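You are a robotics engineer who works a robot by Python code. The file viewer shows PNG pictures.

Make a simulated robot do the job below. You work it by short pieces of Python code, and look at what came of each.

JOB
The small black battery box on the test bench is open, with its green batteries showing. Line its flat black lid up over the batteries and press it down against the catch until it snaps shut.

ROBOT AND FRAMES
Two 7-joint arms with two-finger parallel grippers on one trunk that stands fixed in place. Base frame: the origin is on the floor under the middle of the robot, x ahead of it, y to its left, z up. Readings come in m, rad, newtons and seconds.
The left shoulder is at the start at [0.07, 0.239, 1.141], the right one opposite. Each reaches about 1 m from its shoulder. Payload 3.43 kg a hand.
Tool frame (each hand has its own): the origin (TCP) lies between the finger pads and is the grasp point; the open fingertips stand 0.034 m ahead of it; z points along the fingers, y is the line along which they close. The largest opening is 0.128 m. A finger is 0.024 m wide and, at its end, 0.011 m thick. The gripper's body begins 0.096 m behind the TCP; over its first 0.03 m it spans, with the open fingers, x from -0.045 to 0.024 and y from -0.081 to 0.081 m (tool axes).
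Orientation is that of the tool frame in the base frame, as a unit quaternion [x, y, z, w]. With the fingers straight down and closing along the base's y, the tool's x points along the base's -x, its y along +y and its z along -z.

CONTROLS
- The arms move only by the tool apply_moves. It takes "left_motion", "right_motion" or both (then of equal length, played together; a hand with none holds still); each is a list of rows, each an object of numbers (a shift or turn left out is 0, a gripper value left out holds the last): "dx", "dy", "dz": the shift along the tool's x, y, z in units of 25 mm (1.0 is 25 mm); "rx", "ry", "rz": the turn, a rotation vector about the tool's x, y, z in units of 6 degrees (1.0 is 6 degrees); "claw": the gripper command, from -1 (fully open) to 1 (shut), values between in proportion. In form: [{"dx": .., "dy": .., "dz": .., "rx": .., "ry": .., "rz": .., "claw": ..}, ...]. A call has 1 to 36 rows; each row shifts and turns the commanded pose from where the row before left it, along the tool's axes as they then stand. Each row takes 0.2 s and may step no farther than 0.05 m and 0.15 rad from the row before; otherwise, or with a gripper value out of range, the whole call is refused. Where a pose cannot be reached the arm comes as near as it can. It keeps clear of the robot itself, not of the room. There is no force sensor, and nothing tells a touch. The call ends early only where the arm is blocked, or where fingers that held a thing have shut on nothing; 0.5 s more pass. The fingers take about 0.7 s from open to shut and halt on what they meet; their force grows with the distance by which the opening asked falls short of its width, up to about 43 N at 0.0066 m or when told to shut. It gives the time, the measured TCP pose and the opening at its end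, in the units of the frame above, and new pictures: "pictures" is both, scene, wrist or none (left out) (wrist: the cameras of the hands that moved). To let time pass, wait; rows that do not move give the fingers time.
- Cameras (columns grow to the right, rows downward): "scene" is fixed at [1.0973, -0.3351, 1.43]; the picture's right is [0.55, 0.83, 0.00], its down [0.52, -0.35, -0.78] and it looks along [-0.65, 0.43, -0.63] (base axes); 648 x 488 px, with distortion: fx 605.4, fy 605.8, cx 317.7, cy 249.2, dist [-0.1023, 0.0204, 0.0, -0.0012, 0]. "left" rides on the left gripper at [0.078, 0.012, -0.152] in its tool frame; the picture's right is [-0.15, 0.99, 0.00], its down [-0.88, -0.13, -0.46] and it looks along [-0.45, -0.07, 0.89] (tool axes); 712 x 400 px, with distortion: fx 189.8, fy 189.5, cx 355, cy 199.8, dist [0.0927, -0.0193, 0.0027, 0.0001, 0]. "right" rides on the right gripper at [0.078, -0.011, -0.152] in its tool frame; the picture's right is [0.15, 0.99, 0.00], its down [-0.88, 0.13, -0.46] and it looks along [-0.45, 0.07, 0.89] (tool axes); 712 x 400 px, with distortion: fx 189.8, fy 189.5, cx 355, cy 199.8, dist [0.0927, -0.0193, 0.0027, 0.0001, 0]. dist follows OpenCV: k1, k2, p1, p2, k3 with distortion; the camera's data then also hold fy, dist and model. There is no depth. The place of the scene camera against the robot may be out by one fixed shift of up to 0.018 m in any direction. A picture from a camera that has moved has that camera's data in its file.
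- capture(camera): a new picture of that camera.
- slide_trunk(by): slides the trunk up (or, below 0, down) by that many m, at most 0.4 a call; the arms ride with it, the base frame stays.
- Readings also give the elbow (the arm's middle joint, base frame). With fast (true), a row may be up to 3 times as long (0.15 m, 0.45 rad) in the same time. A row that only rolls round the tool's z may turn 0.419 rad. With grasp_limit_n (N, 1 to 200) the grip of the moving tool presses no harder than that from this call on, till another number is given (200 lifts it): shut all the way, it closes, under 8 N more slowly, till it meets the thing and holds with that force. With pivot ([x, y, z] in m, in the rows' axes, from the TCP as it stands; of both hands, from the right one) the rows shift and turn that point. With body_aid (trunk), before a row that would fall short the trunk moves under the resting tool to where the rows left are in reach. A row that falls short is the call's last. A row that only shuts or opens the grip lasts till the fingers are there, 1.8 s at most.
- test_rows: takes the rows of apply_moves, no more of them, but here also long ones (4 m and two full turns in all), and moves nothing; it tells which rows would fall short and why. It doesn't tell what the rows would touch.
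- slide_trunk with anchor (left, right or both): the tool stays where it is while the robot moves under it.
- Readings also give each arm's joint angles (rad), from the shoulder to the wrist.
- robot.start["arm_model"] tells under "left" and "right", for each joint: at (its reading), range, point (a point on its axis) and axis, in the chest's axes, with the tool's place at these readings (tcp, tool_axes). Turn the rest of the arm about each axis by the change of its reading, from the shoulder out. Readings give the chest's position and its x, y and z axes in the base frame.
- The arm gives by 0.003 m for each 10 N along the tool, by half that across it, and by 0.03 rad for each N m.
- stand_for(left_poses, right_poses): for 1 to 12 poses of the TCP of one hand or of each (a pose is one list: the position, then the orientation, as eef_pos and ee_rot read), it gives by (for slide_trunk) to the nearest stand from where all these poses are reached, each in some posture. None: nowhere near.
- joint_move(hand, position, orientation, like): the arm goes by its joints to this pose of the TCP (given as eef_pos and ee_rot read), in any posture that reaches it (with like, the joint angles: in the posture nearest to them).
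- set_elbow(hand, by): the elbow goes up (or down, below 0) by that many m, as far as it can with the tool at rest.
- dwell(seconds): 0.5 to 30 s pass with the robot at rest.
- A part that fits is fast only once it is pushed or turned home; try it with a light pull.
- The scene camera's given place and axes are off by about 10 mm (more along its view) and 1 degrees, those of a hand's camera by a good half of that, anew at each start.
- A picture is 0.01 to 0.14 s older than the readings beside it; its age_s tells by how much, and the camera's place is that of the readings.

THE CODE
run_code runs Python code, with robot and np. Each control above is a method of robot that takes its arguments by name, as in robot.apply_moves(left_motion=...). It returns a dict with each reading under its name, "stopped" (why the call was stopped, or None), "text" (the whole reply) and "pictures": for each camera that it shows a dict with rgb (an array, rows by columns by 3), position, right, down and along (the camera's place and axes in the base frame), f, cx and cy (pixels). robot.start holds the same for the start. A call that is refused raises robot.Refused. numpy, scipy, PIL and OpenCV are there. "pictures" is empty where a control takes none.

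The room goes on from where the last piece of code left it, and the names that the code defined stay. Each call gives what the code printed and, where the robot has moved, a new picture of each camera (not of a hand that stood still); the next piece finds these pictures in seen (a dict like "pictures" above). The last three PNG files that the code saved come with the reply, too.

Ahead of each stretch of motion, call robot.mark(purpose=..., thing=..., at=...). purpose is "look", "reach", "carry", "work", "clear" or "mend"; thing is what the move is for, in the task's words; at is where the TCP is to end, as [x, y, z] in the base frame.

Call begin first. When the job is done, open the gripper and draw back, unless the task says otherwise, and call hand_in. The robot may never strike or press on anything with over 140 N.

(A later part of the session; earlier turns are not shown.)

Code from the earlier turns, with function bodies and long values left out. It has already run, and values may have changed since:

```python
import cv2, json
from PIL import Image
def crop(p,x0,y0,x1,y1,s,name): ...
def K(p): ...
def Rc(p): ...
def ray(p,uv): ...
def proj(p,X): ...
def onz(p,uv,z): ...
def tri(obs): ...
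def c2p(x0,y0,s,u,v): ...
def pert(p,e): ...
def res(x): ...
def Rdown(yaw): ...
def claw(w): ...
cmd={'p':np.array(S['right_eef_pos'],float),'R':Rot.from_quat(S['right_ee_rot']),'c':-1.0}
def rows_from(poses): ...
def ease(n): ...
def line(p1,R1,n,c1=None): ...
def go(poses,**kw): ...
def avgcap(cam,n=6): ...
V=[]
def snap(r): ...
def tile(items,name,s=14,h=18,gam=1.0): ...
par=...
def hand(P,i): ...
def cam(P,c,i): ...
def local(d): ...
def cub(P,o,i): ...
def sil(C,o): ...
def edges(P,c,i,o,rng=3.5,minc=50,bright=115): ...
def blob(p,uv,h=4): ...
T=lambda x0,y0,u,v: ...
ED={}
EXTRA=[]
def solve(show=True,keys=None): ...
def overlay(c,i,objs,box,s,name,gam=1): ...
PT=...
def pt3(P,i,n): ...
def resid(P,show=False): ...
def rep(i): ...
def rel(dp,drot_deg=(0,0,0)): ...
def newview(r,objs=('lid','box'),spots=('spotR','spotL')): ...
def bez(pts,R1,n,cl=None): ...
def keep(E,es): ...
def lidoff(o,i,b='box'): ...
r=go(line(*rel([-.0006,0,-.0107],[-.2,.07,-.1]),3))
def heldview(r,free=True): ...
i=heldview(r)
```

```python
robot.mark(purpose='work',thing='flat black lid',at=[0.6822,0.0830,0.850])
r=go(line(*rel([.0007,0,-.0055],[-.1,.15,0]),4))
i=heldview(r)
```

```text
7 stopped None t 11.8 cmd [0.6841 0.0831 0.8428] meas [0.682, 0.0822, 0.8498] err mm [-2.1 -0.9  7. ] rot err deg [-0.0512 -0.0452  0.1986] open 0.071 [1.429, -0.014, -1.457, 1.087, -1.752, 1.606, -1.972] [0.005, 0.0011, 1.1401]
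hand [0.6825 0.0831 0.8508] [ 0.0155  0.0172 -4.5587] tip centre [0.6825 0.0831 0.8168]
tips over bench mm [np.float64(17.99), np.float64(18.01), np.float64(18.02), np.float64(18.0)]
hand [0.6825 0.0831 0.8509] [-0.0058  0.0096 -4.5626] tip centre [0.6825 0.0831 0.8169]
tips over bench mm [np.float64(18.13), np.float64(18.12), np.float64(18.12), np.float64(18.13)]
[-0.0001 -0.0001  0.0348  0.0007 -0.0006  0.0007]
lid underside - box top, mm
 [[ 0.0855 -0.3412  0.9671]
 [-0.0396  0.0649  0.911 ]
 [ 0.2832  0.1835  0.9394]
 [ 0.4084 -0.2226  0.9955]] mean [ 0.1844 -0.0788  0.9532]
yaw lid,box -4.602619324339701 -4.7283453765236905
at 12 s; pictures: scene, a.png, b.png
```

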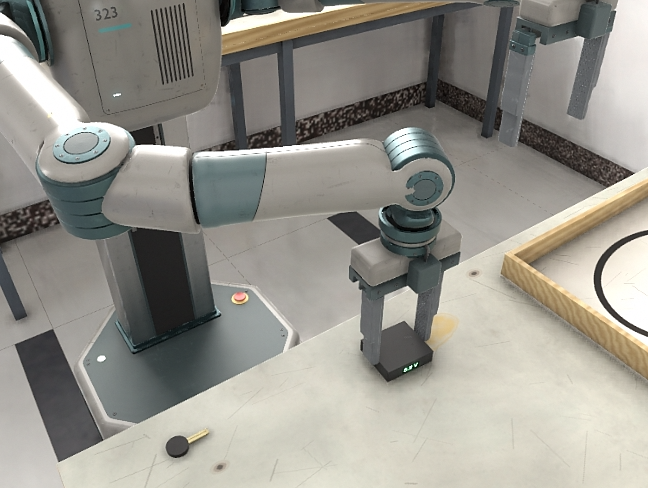

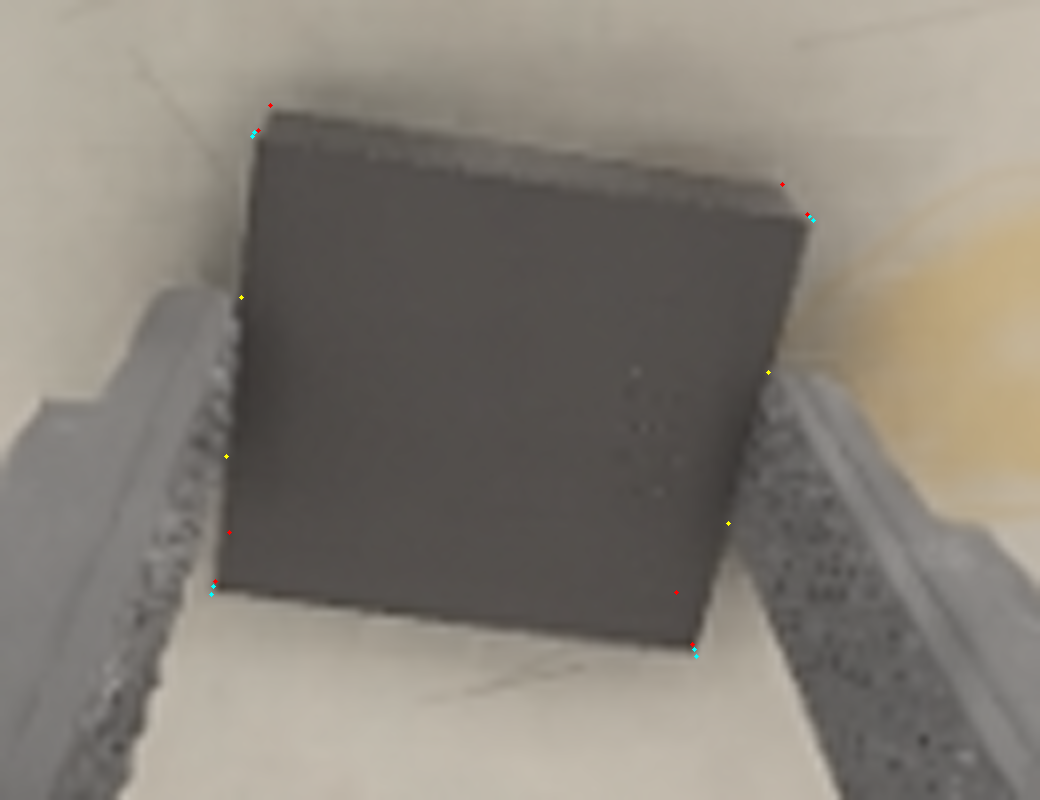

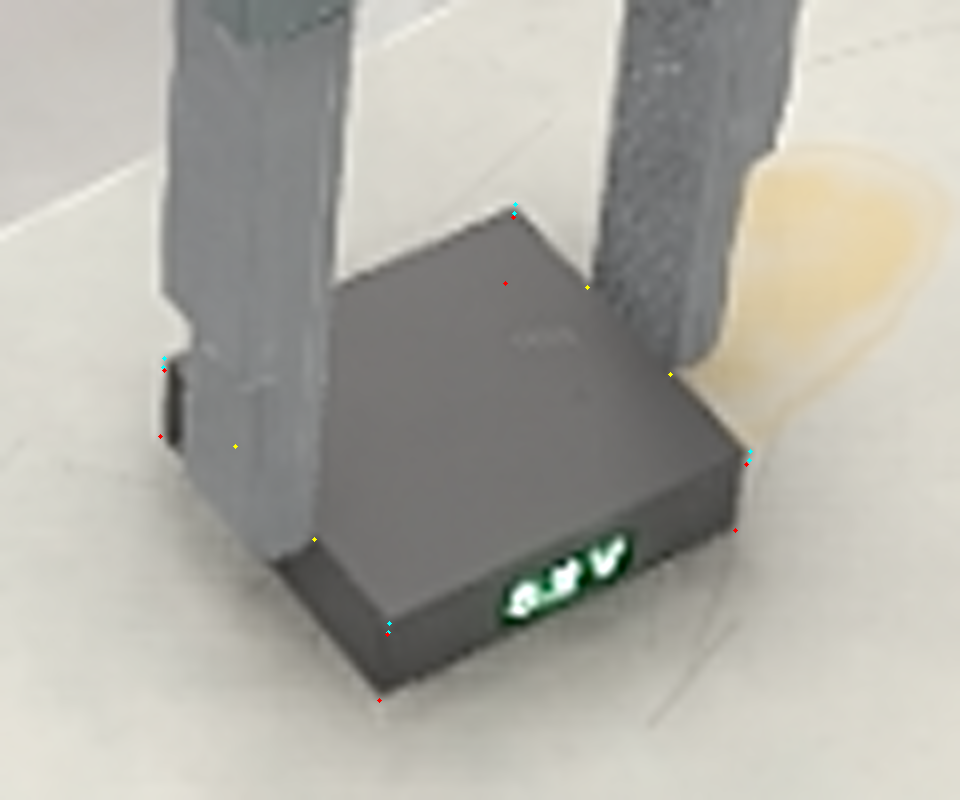

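```python
robot.mark(purpose='work',thing='flat black lid',at=[0.6824,0.0831,0.853])
r=go(line(*rel([-.0004,0,0.8514-cmd['p'][2]]),4))
i=heldview(r)
def strip(ids,c,box,s,name,gam=.7):
    x0,y0,x1,y1=box
    ims=[np.clip(cv2.resize(255*(V[k][c]['rgb'][y0:y1,x0:x1]/255)**gam,None,fx=s,fy=s,interpolation=cv2.INTER_CUBIC),0,255).astype(np.uint8) for k in ids]
    Image.fromarray(np.vstack([np.hstack(ims[:2]),np.hstack(ims[2:])])).save(name)
strip([0,6,7,8],'scene',(352,315,442,388),7,'c.png')
def boxedge(k):
    E=keep(edges(par,'scene',k,'box',rng=2,minc=30,bright=90),[(6,7),(4,7)]);C=cub(par,'box',k);a,b=E[:,0].astype(int),E[:,1].astype(int)
    e=((E[:,3:5]-proj(cam(par,'scene',k),C[a]+(C[b]-C[a])*E[:,2:3]))*E[:,5:7]).sum(1)
    print(k,'box bottom edge px (out +)',{int(x):(round(float(np.median(e[a==x])),2),int((a==x).sum())) for x in set(a)})
for k in (0,5,6,7,8):boxedge(k)
```

```text
8 stopped None t 13.0 cmd [0.6837 0.0831 0.8514] meas [0.6823, 0.0817, 0.8501] err mm [-1.4 -1.4 -1.3] rot err deg [-0.0465  0.0694  0.1985] open 0.071 [1.431, -0.01, -1.457, 1.094, -1.751, 1.609, -1.969] [0.0057, 0.0029, 1.1405]
hand [0.6828 0.0824 0.8509] [-0.0102  0.1267 -4.5542] tip centre [0.6828 0.0824 0.8169]
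tips over bench mm [np.float64(18.05), np.float64(18.03), np.float64(18.08), np.float64(18.1)]
hand [0.6828 0.0826 0.851 ] [-0.0688  0.1021 -4.5533] tip centre [0.6828 0.0825 0.817 ]
tips over bench mm [np.float64(18.25), np.float64(18.16), np.float64(18.2), np.float64(18.29)]
[-0.     -0.0001  0.0347  0.     -0.0004  0.0001]
lid underside - box top, mm
 [[ 0.2992 -0.924   1.2844]
 [ 0.122  -0.5138  1.192 ]
 [ 0.4486 -0.3476  1.1052]
 [ 0.6259 -0.7578  1.1976]] mean [ 0.3739 -0.6358  1.1948]
yaw lid,box -4.561176138428285 -4.7283453765236905
0 box bottom edge px (out +) {4: (-0.16, 21), 6: (-0.18, 19)}
5 box bottom edge px (out +) {4: (-0.15, 21), 6: (-0.23, 15)}
6 box bottom edge px (out +) {4: (-0.11, 12), 6: (-0.17, 18)}
7 box bottom edge px (out +) {4: (-0.15, 11), 6: (0.01, 16)}
8 box bottom edge px (out +) {4: (0.13, 14), 6: (0.04, 17)}
at 13 s; pictures: scene, a.png, b.png, c.png
```

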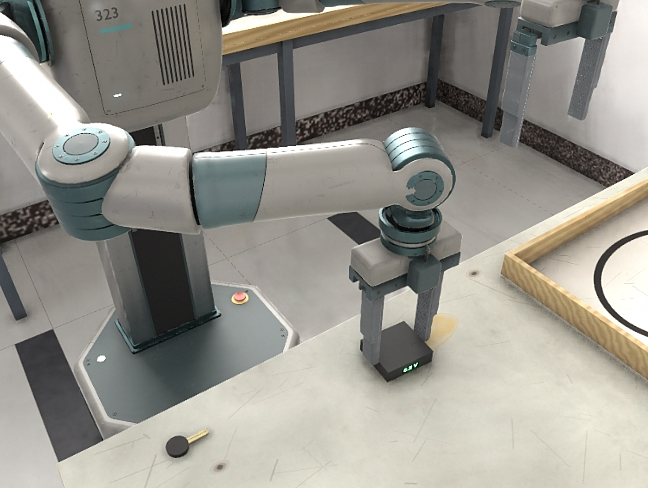

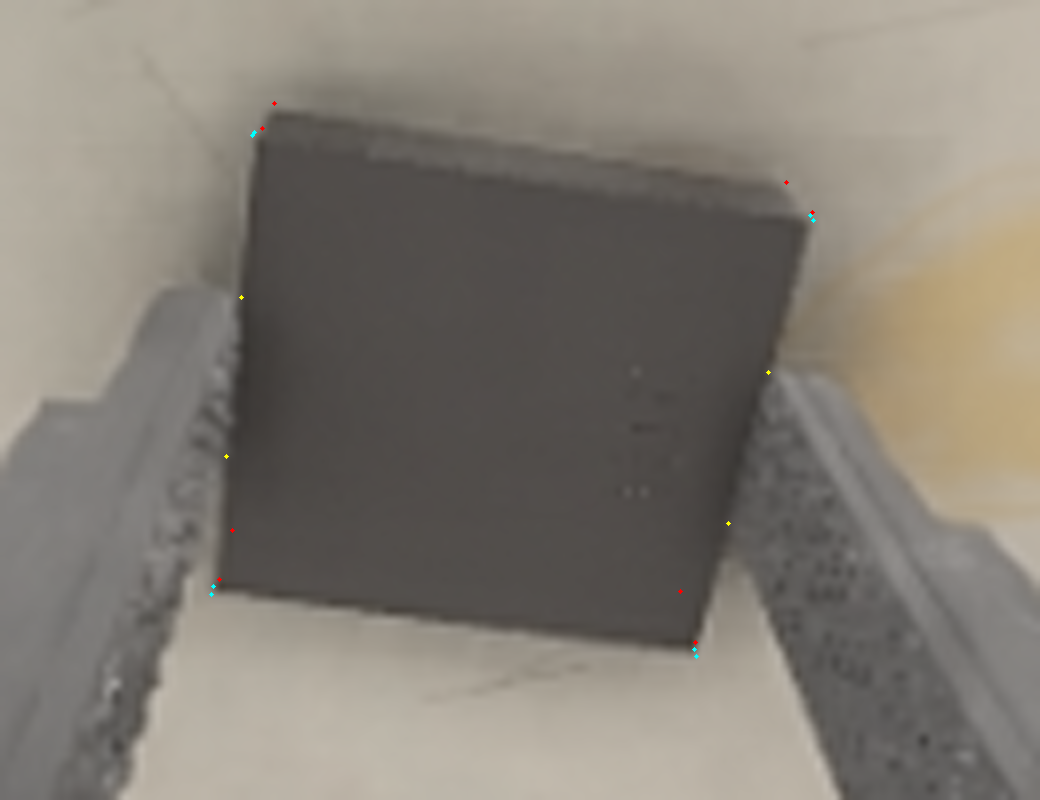

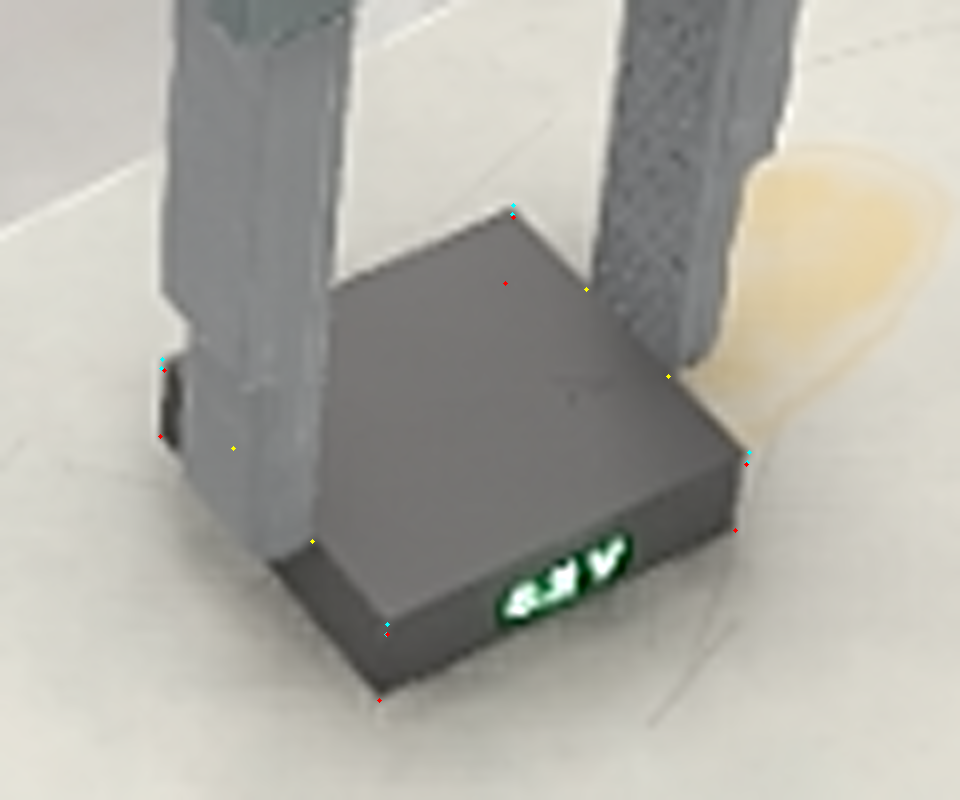

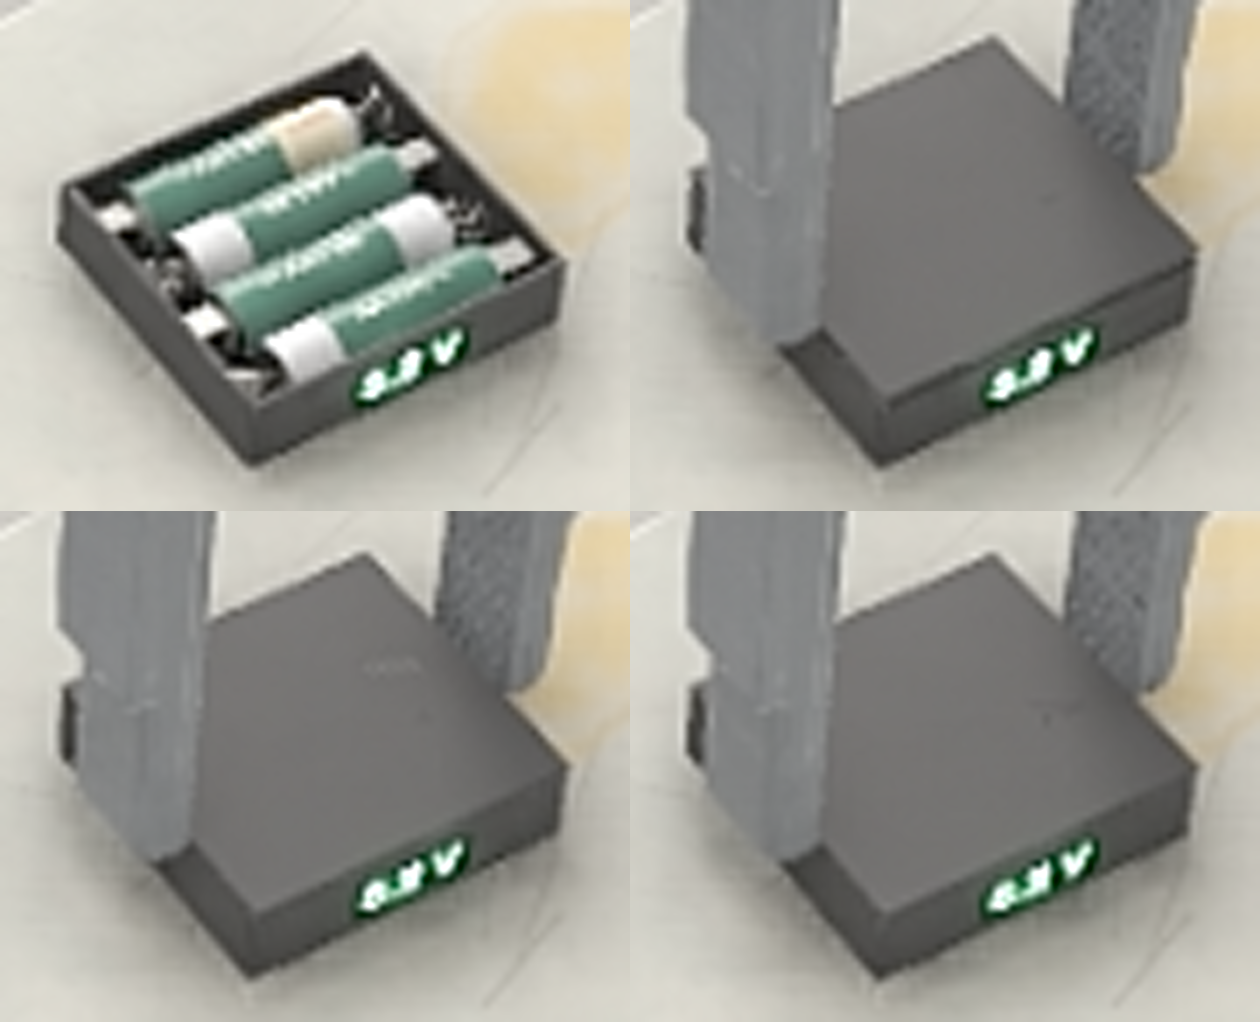

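```python
robot.mark(purpose='work',thing='flat black lid',at=[0.6826,0.0828,0.854])
r=go(line(*rel([0,0,.0032]),2))
i=heldview(r)
strip([6,7,8,9],'scene',(352,315,442,388),7,'c.png')
for k in (8,9):boxedge(k)
```

```text
9 stopped None t 13.7 cmd [0.6837 0.0831 0.8546] meas [0.682, 0.0816, 0.8553] err mm [-1.7 -1.5  0.7] rot err deg [-0.2756  0.0786  0.0841] open 0.071 [1.436, -0.01, -1.456, 1.096, -1.745, 1.614, -1.967] [0.0057, 0.0028, 1.1406]
hand [0.6824 0.0821 0.8559] [-0.2644  0.1238 -4.6453] tip centre [0.6823 0.082  0.8219]
tips over bench mm [np.float64(23.19), np.float64(22.86), np.float64(22.9), np.float64(23.24)]
hand [0.6825 0.0822 0.8556] [-0.2261  0.1256 -4.6126] tip centre [0.6824 0.0821 0.8216]
tips over bench mm [np.float64(22.92), np.float64(22.63), np.float64(22.68), np.float64(22.97)]
[-0.0002  0.      0.035   0.0007 -0.0007  0.0013]
lid underside - box top, mm
 [[ 0.0331 -1.1764  5.6972]
 [ 0.0131 -0.7796  5.3529]
 [ 0.3281 -0.7577  5.2639]
 [ 0.3481 -1.1545  5.6082]] mean [ 0.1806 -0.967   5.4806]
yaw lid,box -4.6868581719661595 -4.7283453765236905
8 box bottom edge px (out +) {4: (0.13, 14), 6: (0.04, 17)}
9 box bottom edge px (out +) {4: (-1.16, 4), 6: (-1.67, 6)}
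at 14 s; pictures: scene, right, a.png, b.png, c.png
```

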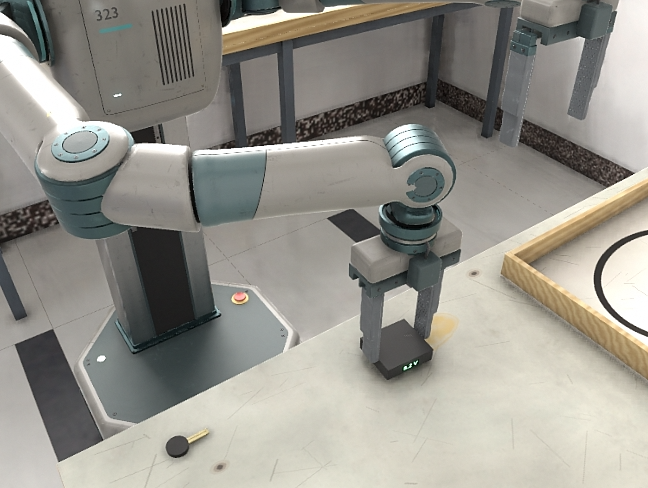

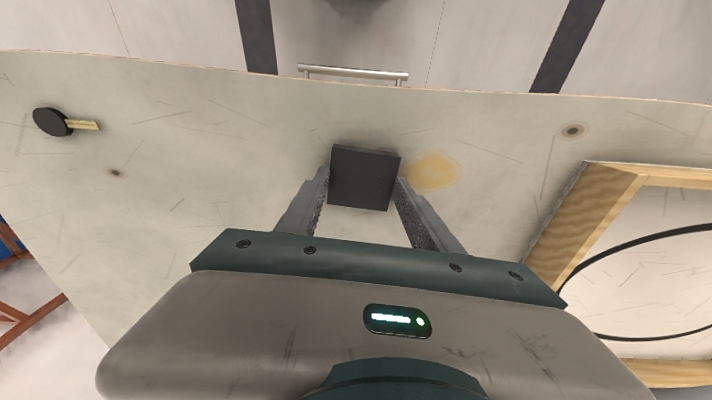

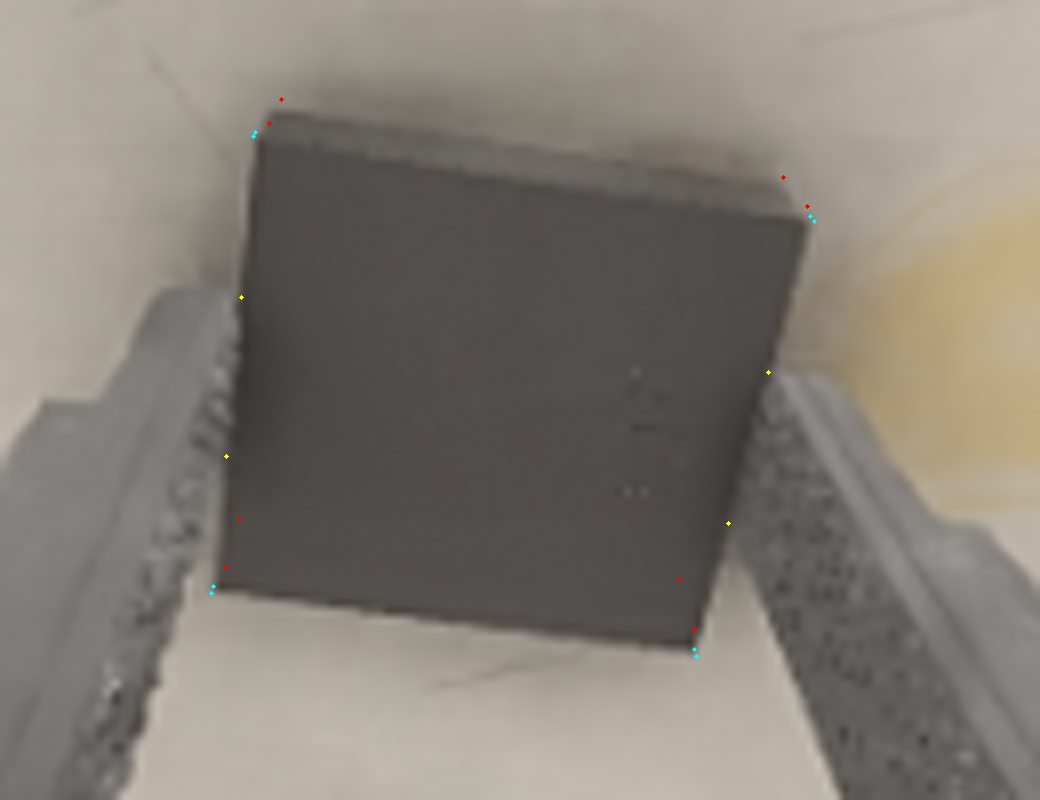

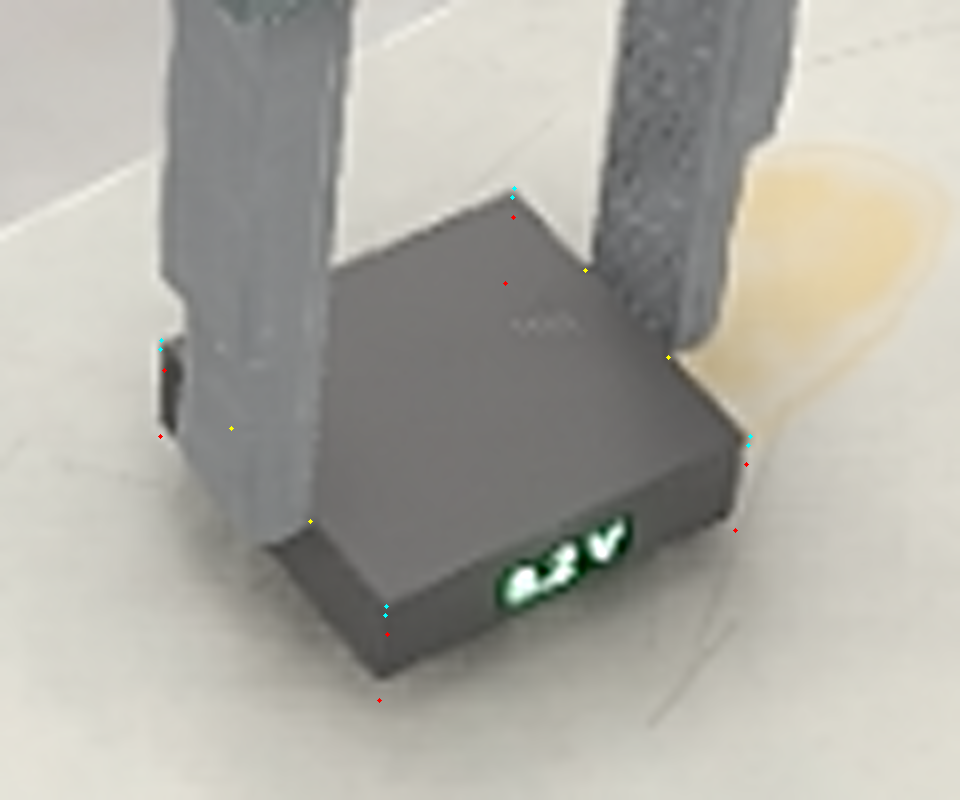

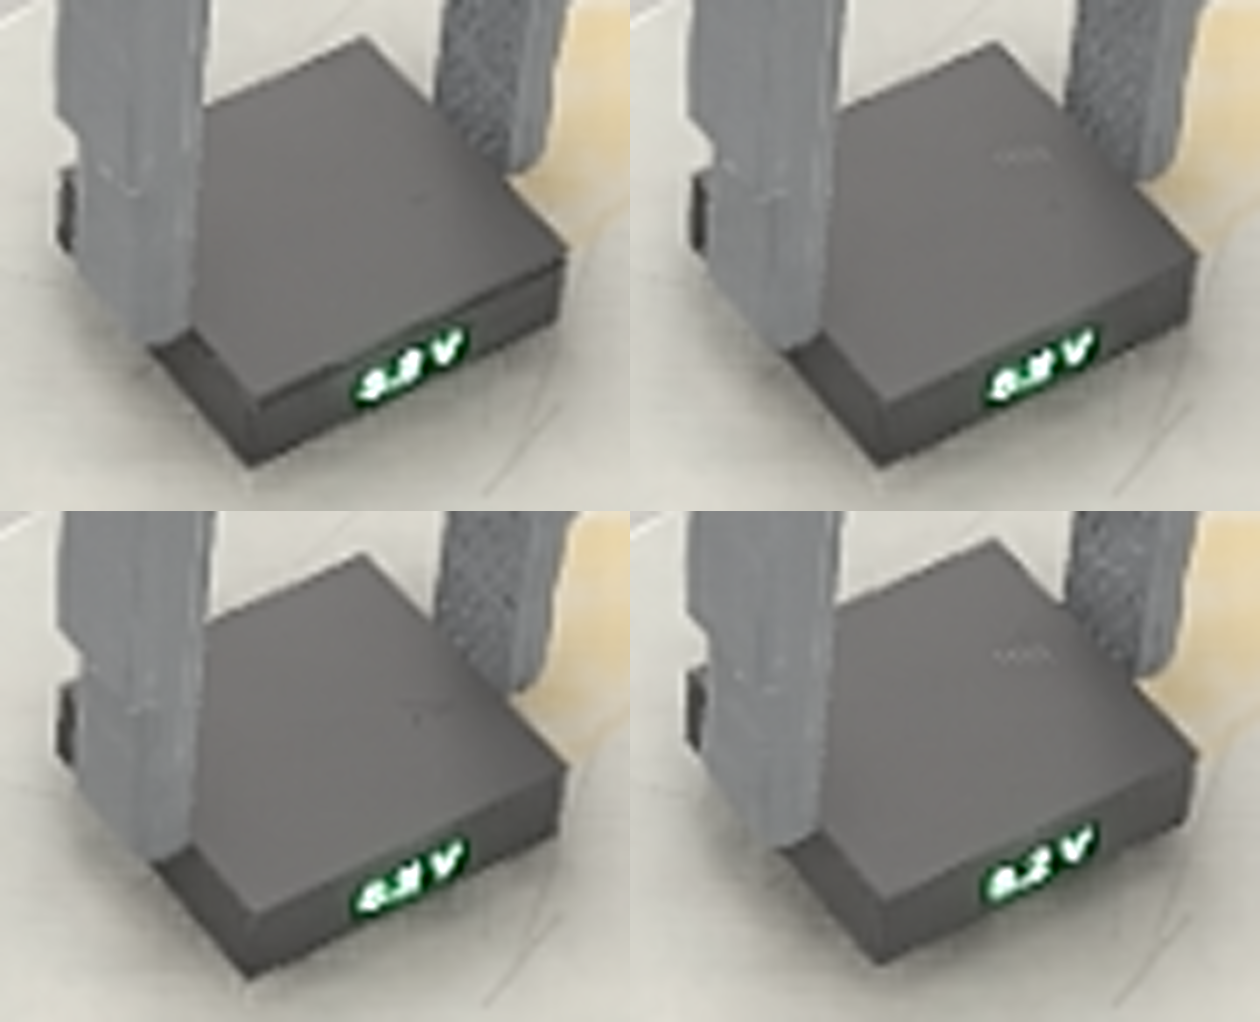

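```python
robot.mark(purpose='carry',thing='small black battery box',at=[0.6824,0.0826,0.8508])
r=go(line(*rel([0,.0003,-.0056]),3))
assert r['stopped'] is None and r['right_eef_pos'][2]<0.853
robot.mark(purpose='clear',thing='flat black lid',at=[0.665,0.03,0.965])
a=cmd['p'].copy();b=np.array([0.666,0.03,0.964]);c0=claw(.092)
path=[(a,cmd['R'],c0)]+bez([a+[0,0,.05],a+[0,0,.095],b],cmd['R'],7,cl=lambda u:max(-1,c0+(-1-c0)*u))
r=go(path)
snap(r)
crop(255*(V[-1]['scene']['rgb']/255)**.7,345,305,455,395,9,'a.png')
crop(255*(V[-1]['right']['rgb']/255)**.7,330,110,460,210,8,'b.png')
```

```text
10 stopped None t 15.1 cmd [0.6837 0.0834 0.849 ] meas [0.6816, 0.0819, 0.852] err mm [-2.1 -1.5  3. ] rot err deg [ 0.0632 -0.05   -0.0305] open 0.071 [1.414, -0.01, -1.431, 1.098, -1.778, 1.621, -1.969] [0.0044, 0.0011, 1.1418]
11 stopped None t 17.9 cmd [0.666 0.03  0.964] meas [0.6651, 0.0293, 0.9643] err mm [-0.9 -0.7  0.3] rot err deg [-0.0466  0.0693  0.084 ] open 0.1263 [1.559, 0.129, -1.372, 1.306, -1.641, 1.758, -1.894] [0.0045, 0.0008, 1.1422]
at 18 s; pictures: scene, right, a.png, b.png
```

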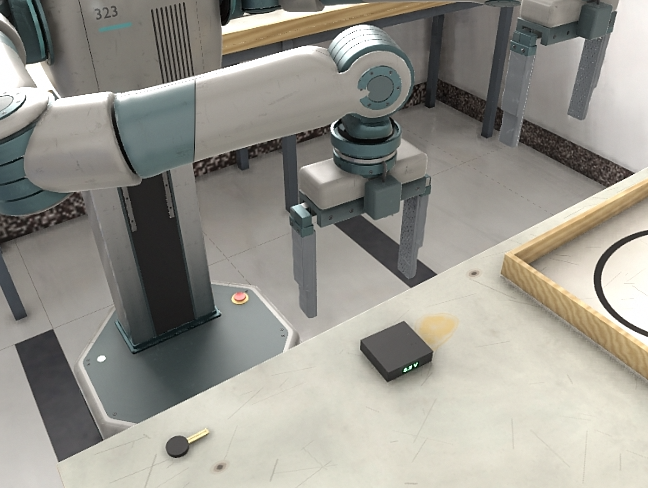

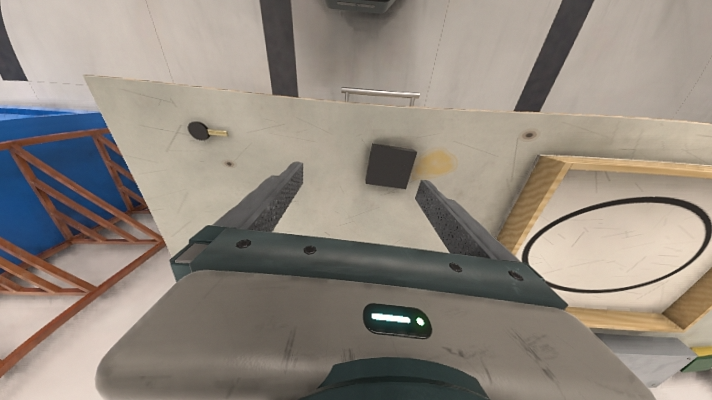

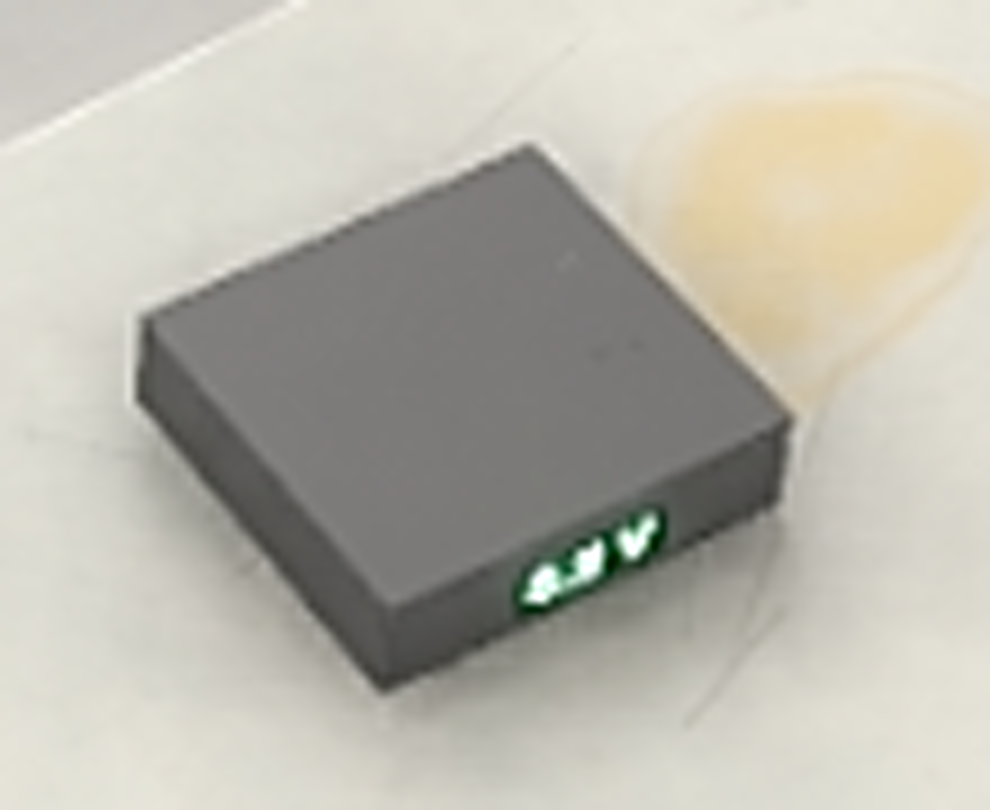

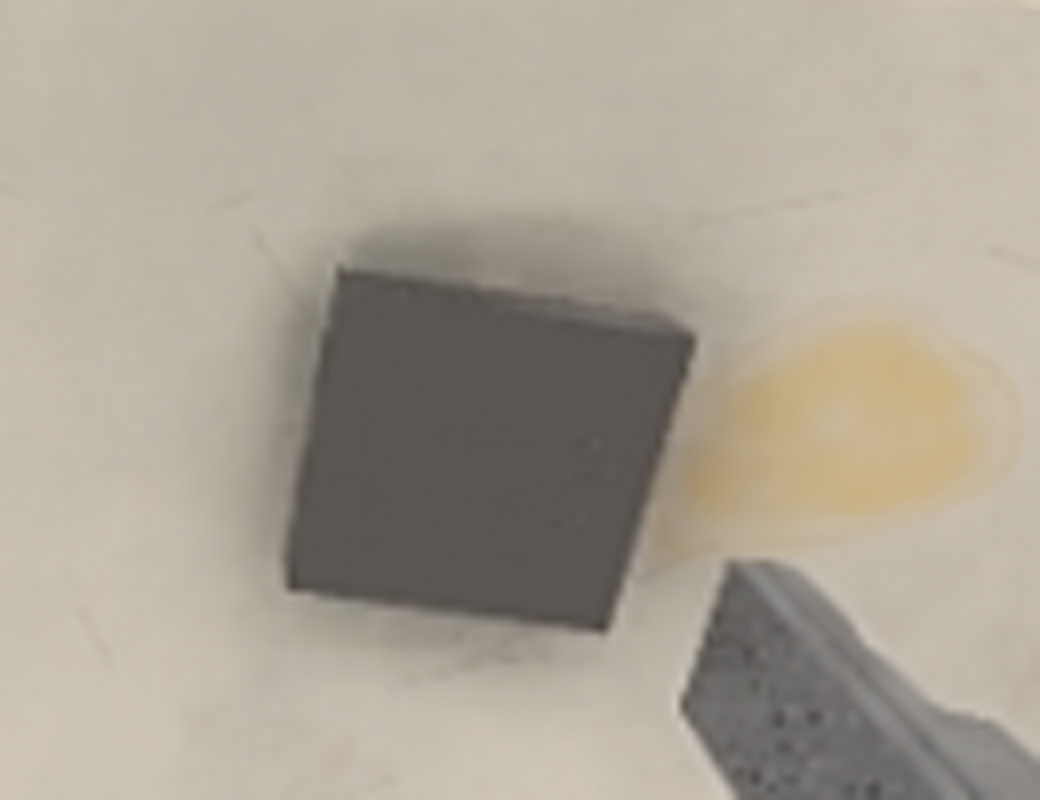

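Request:
hand_in()

```text
Handed in.
```

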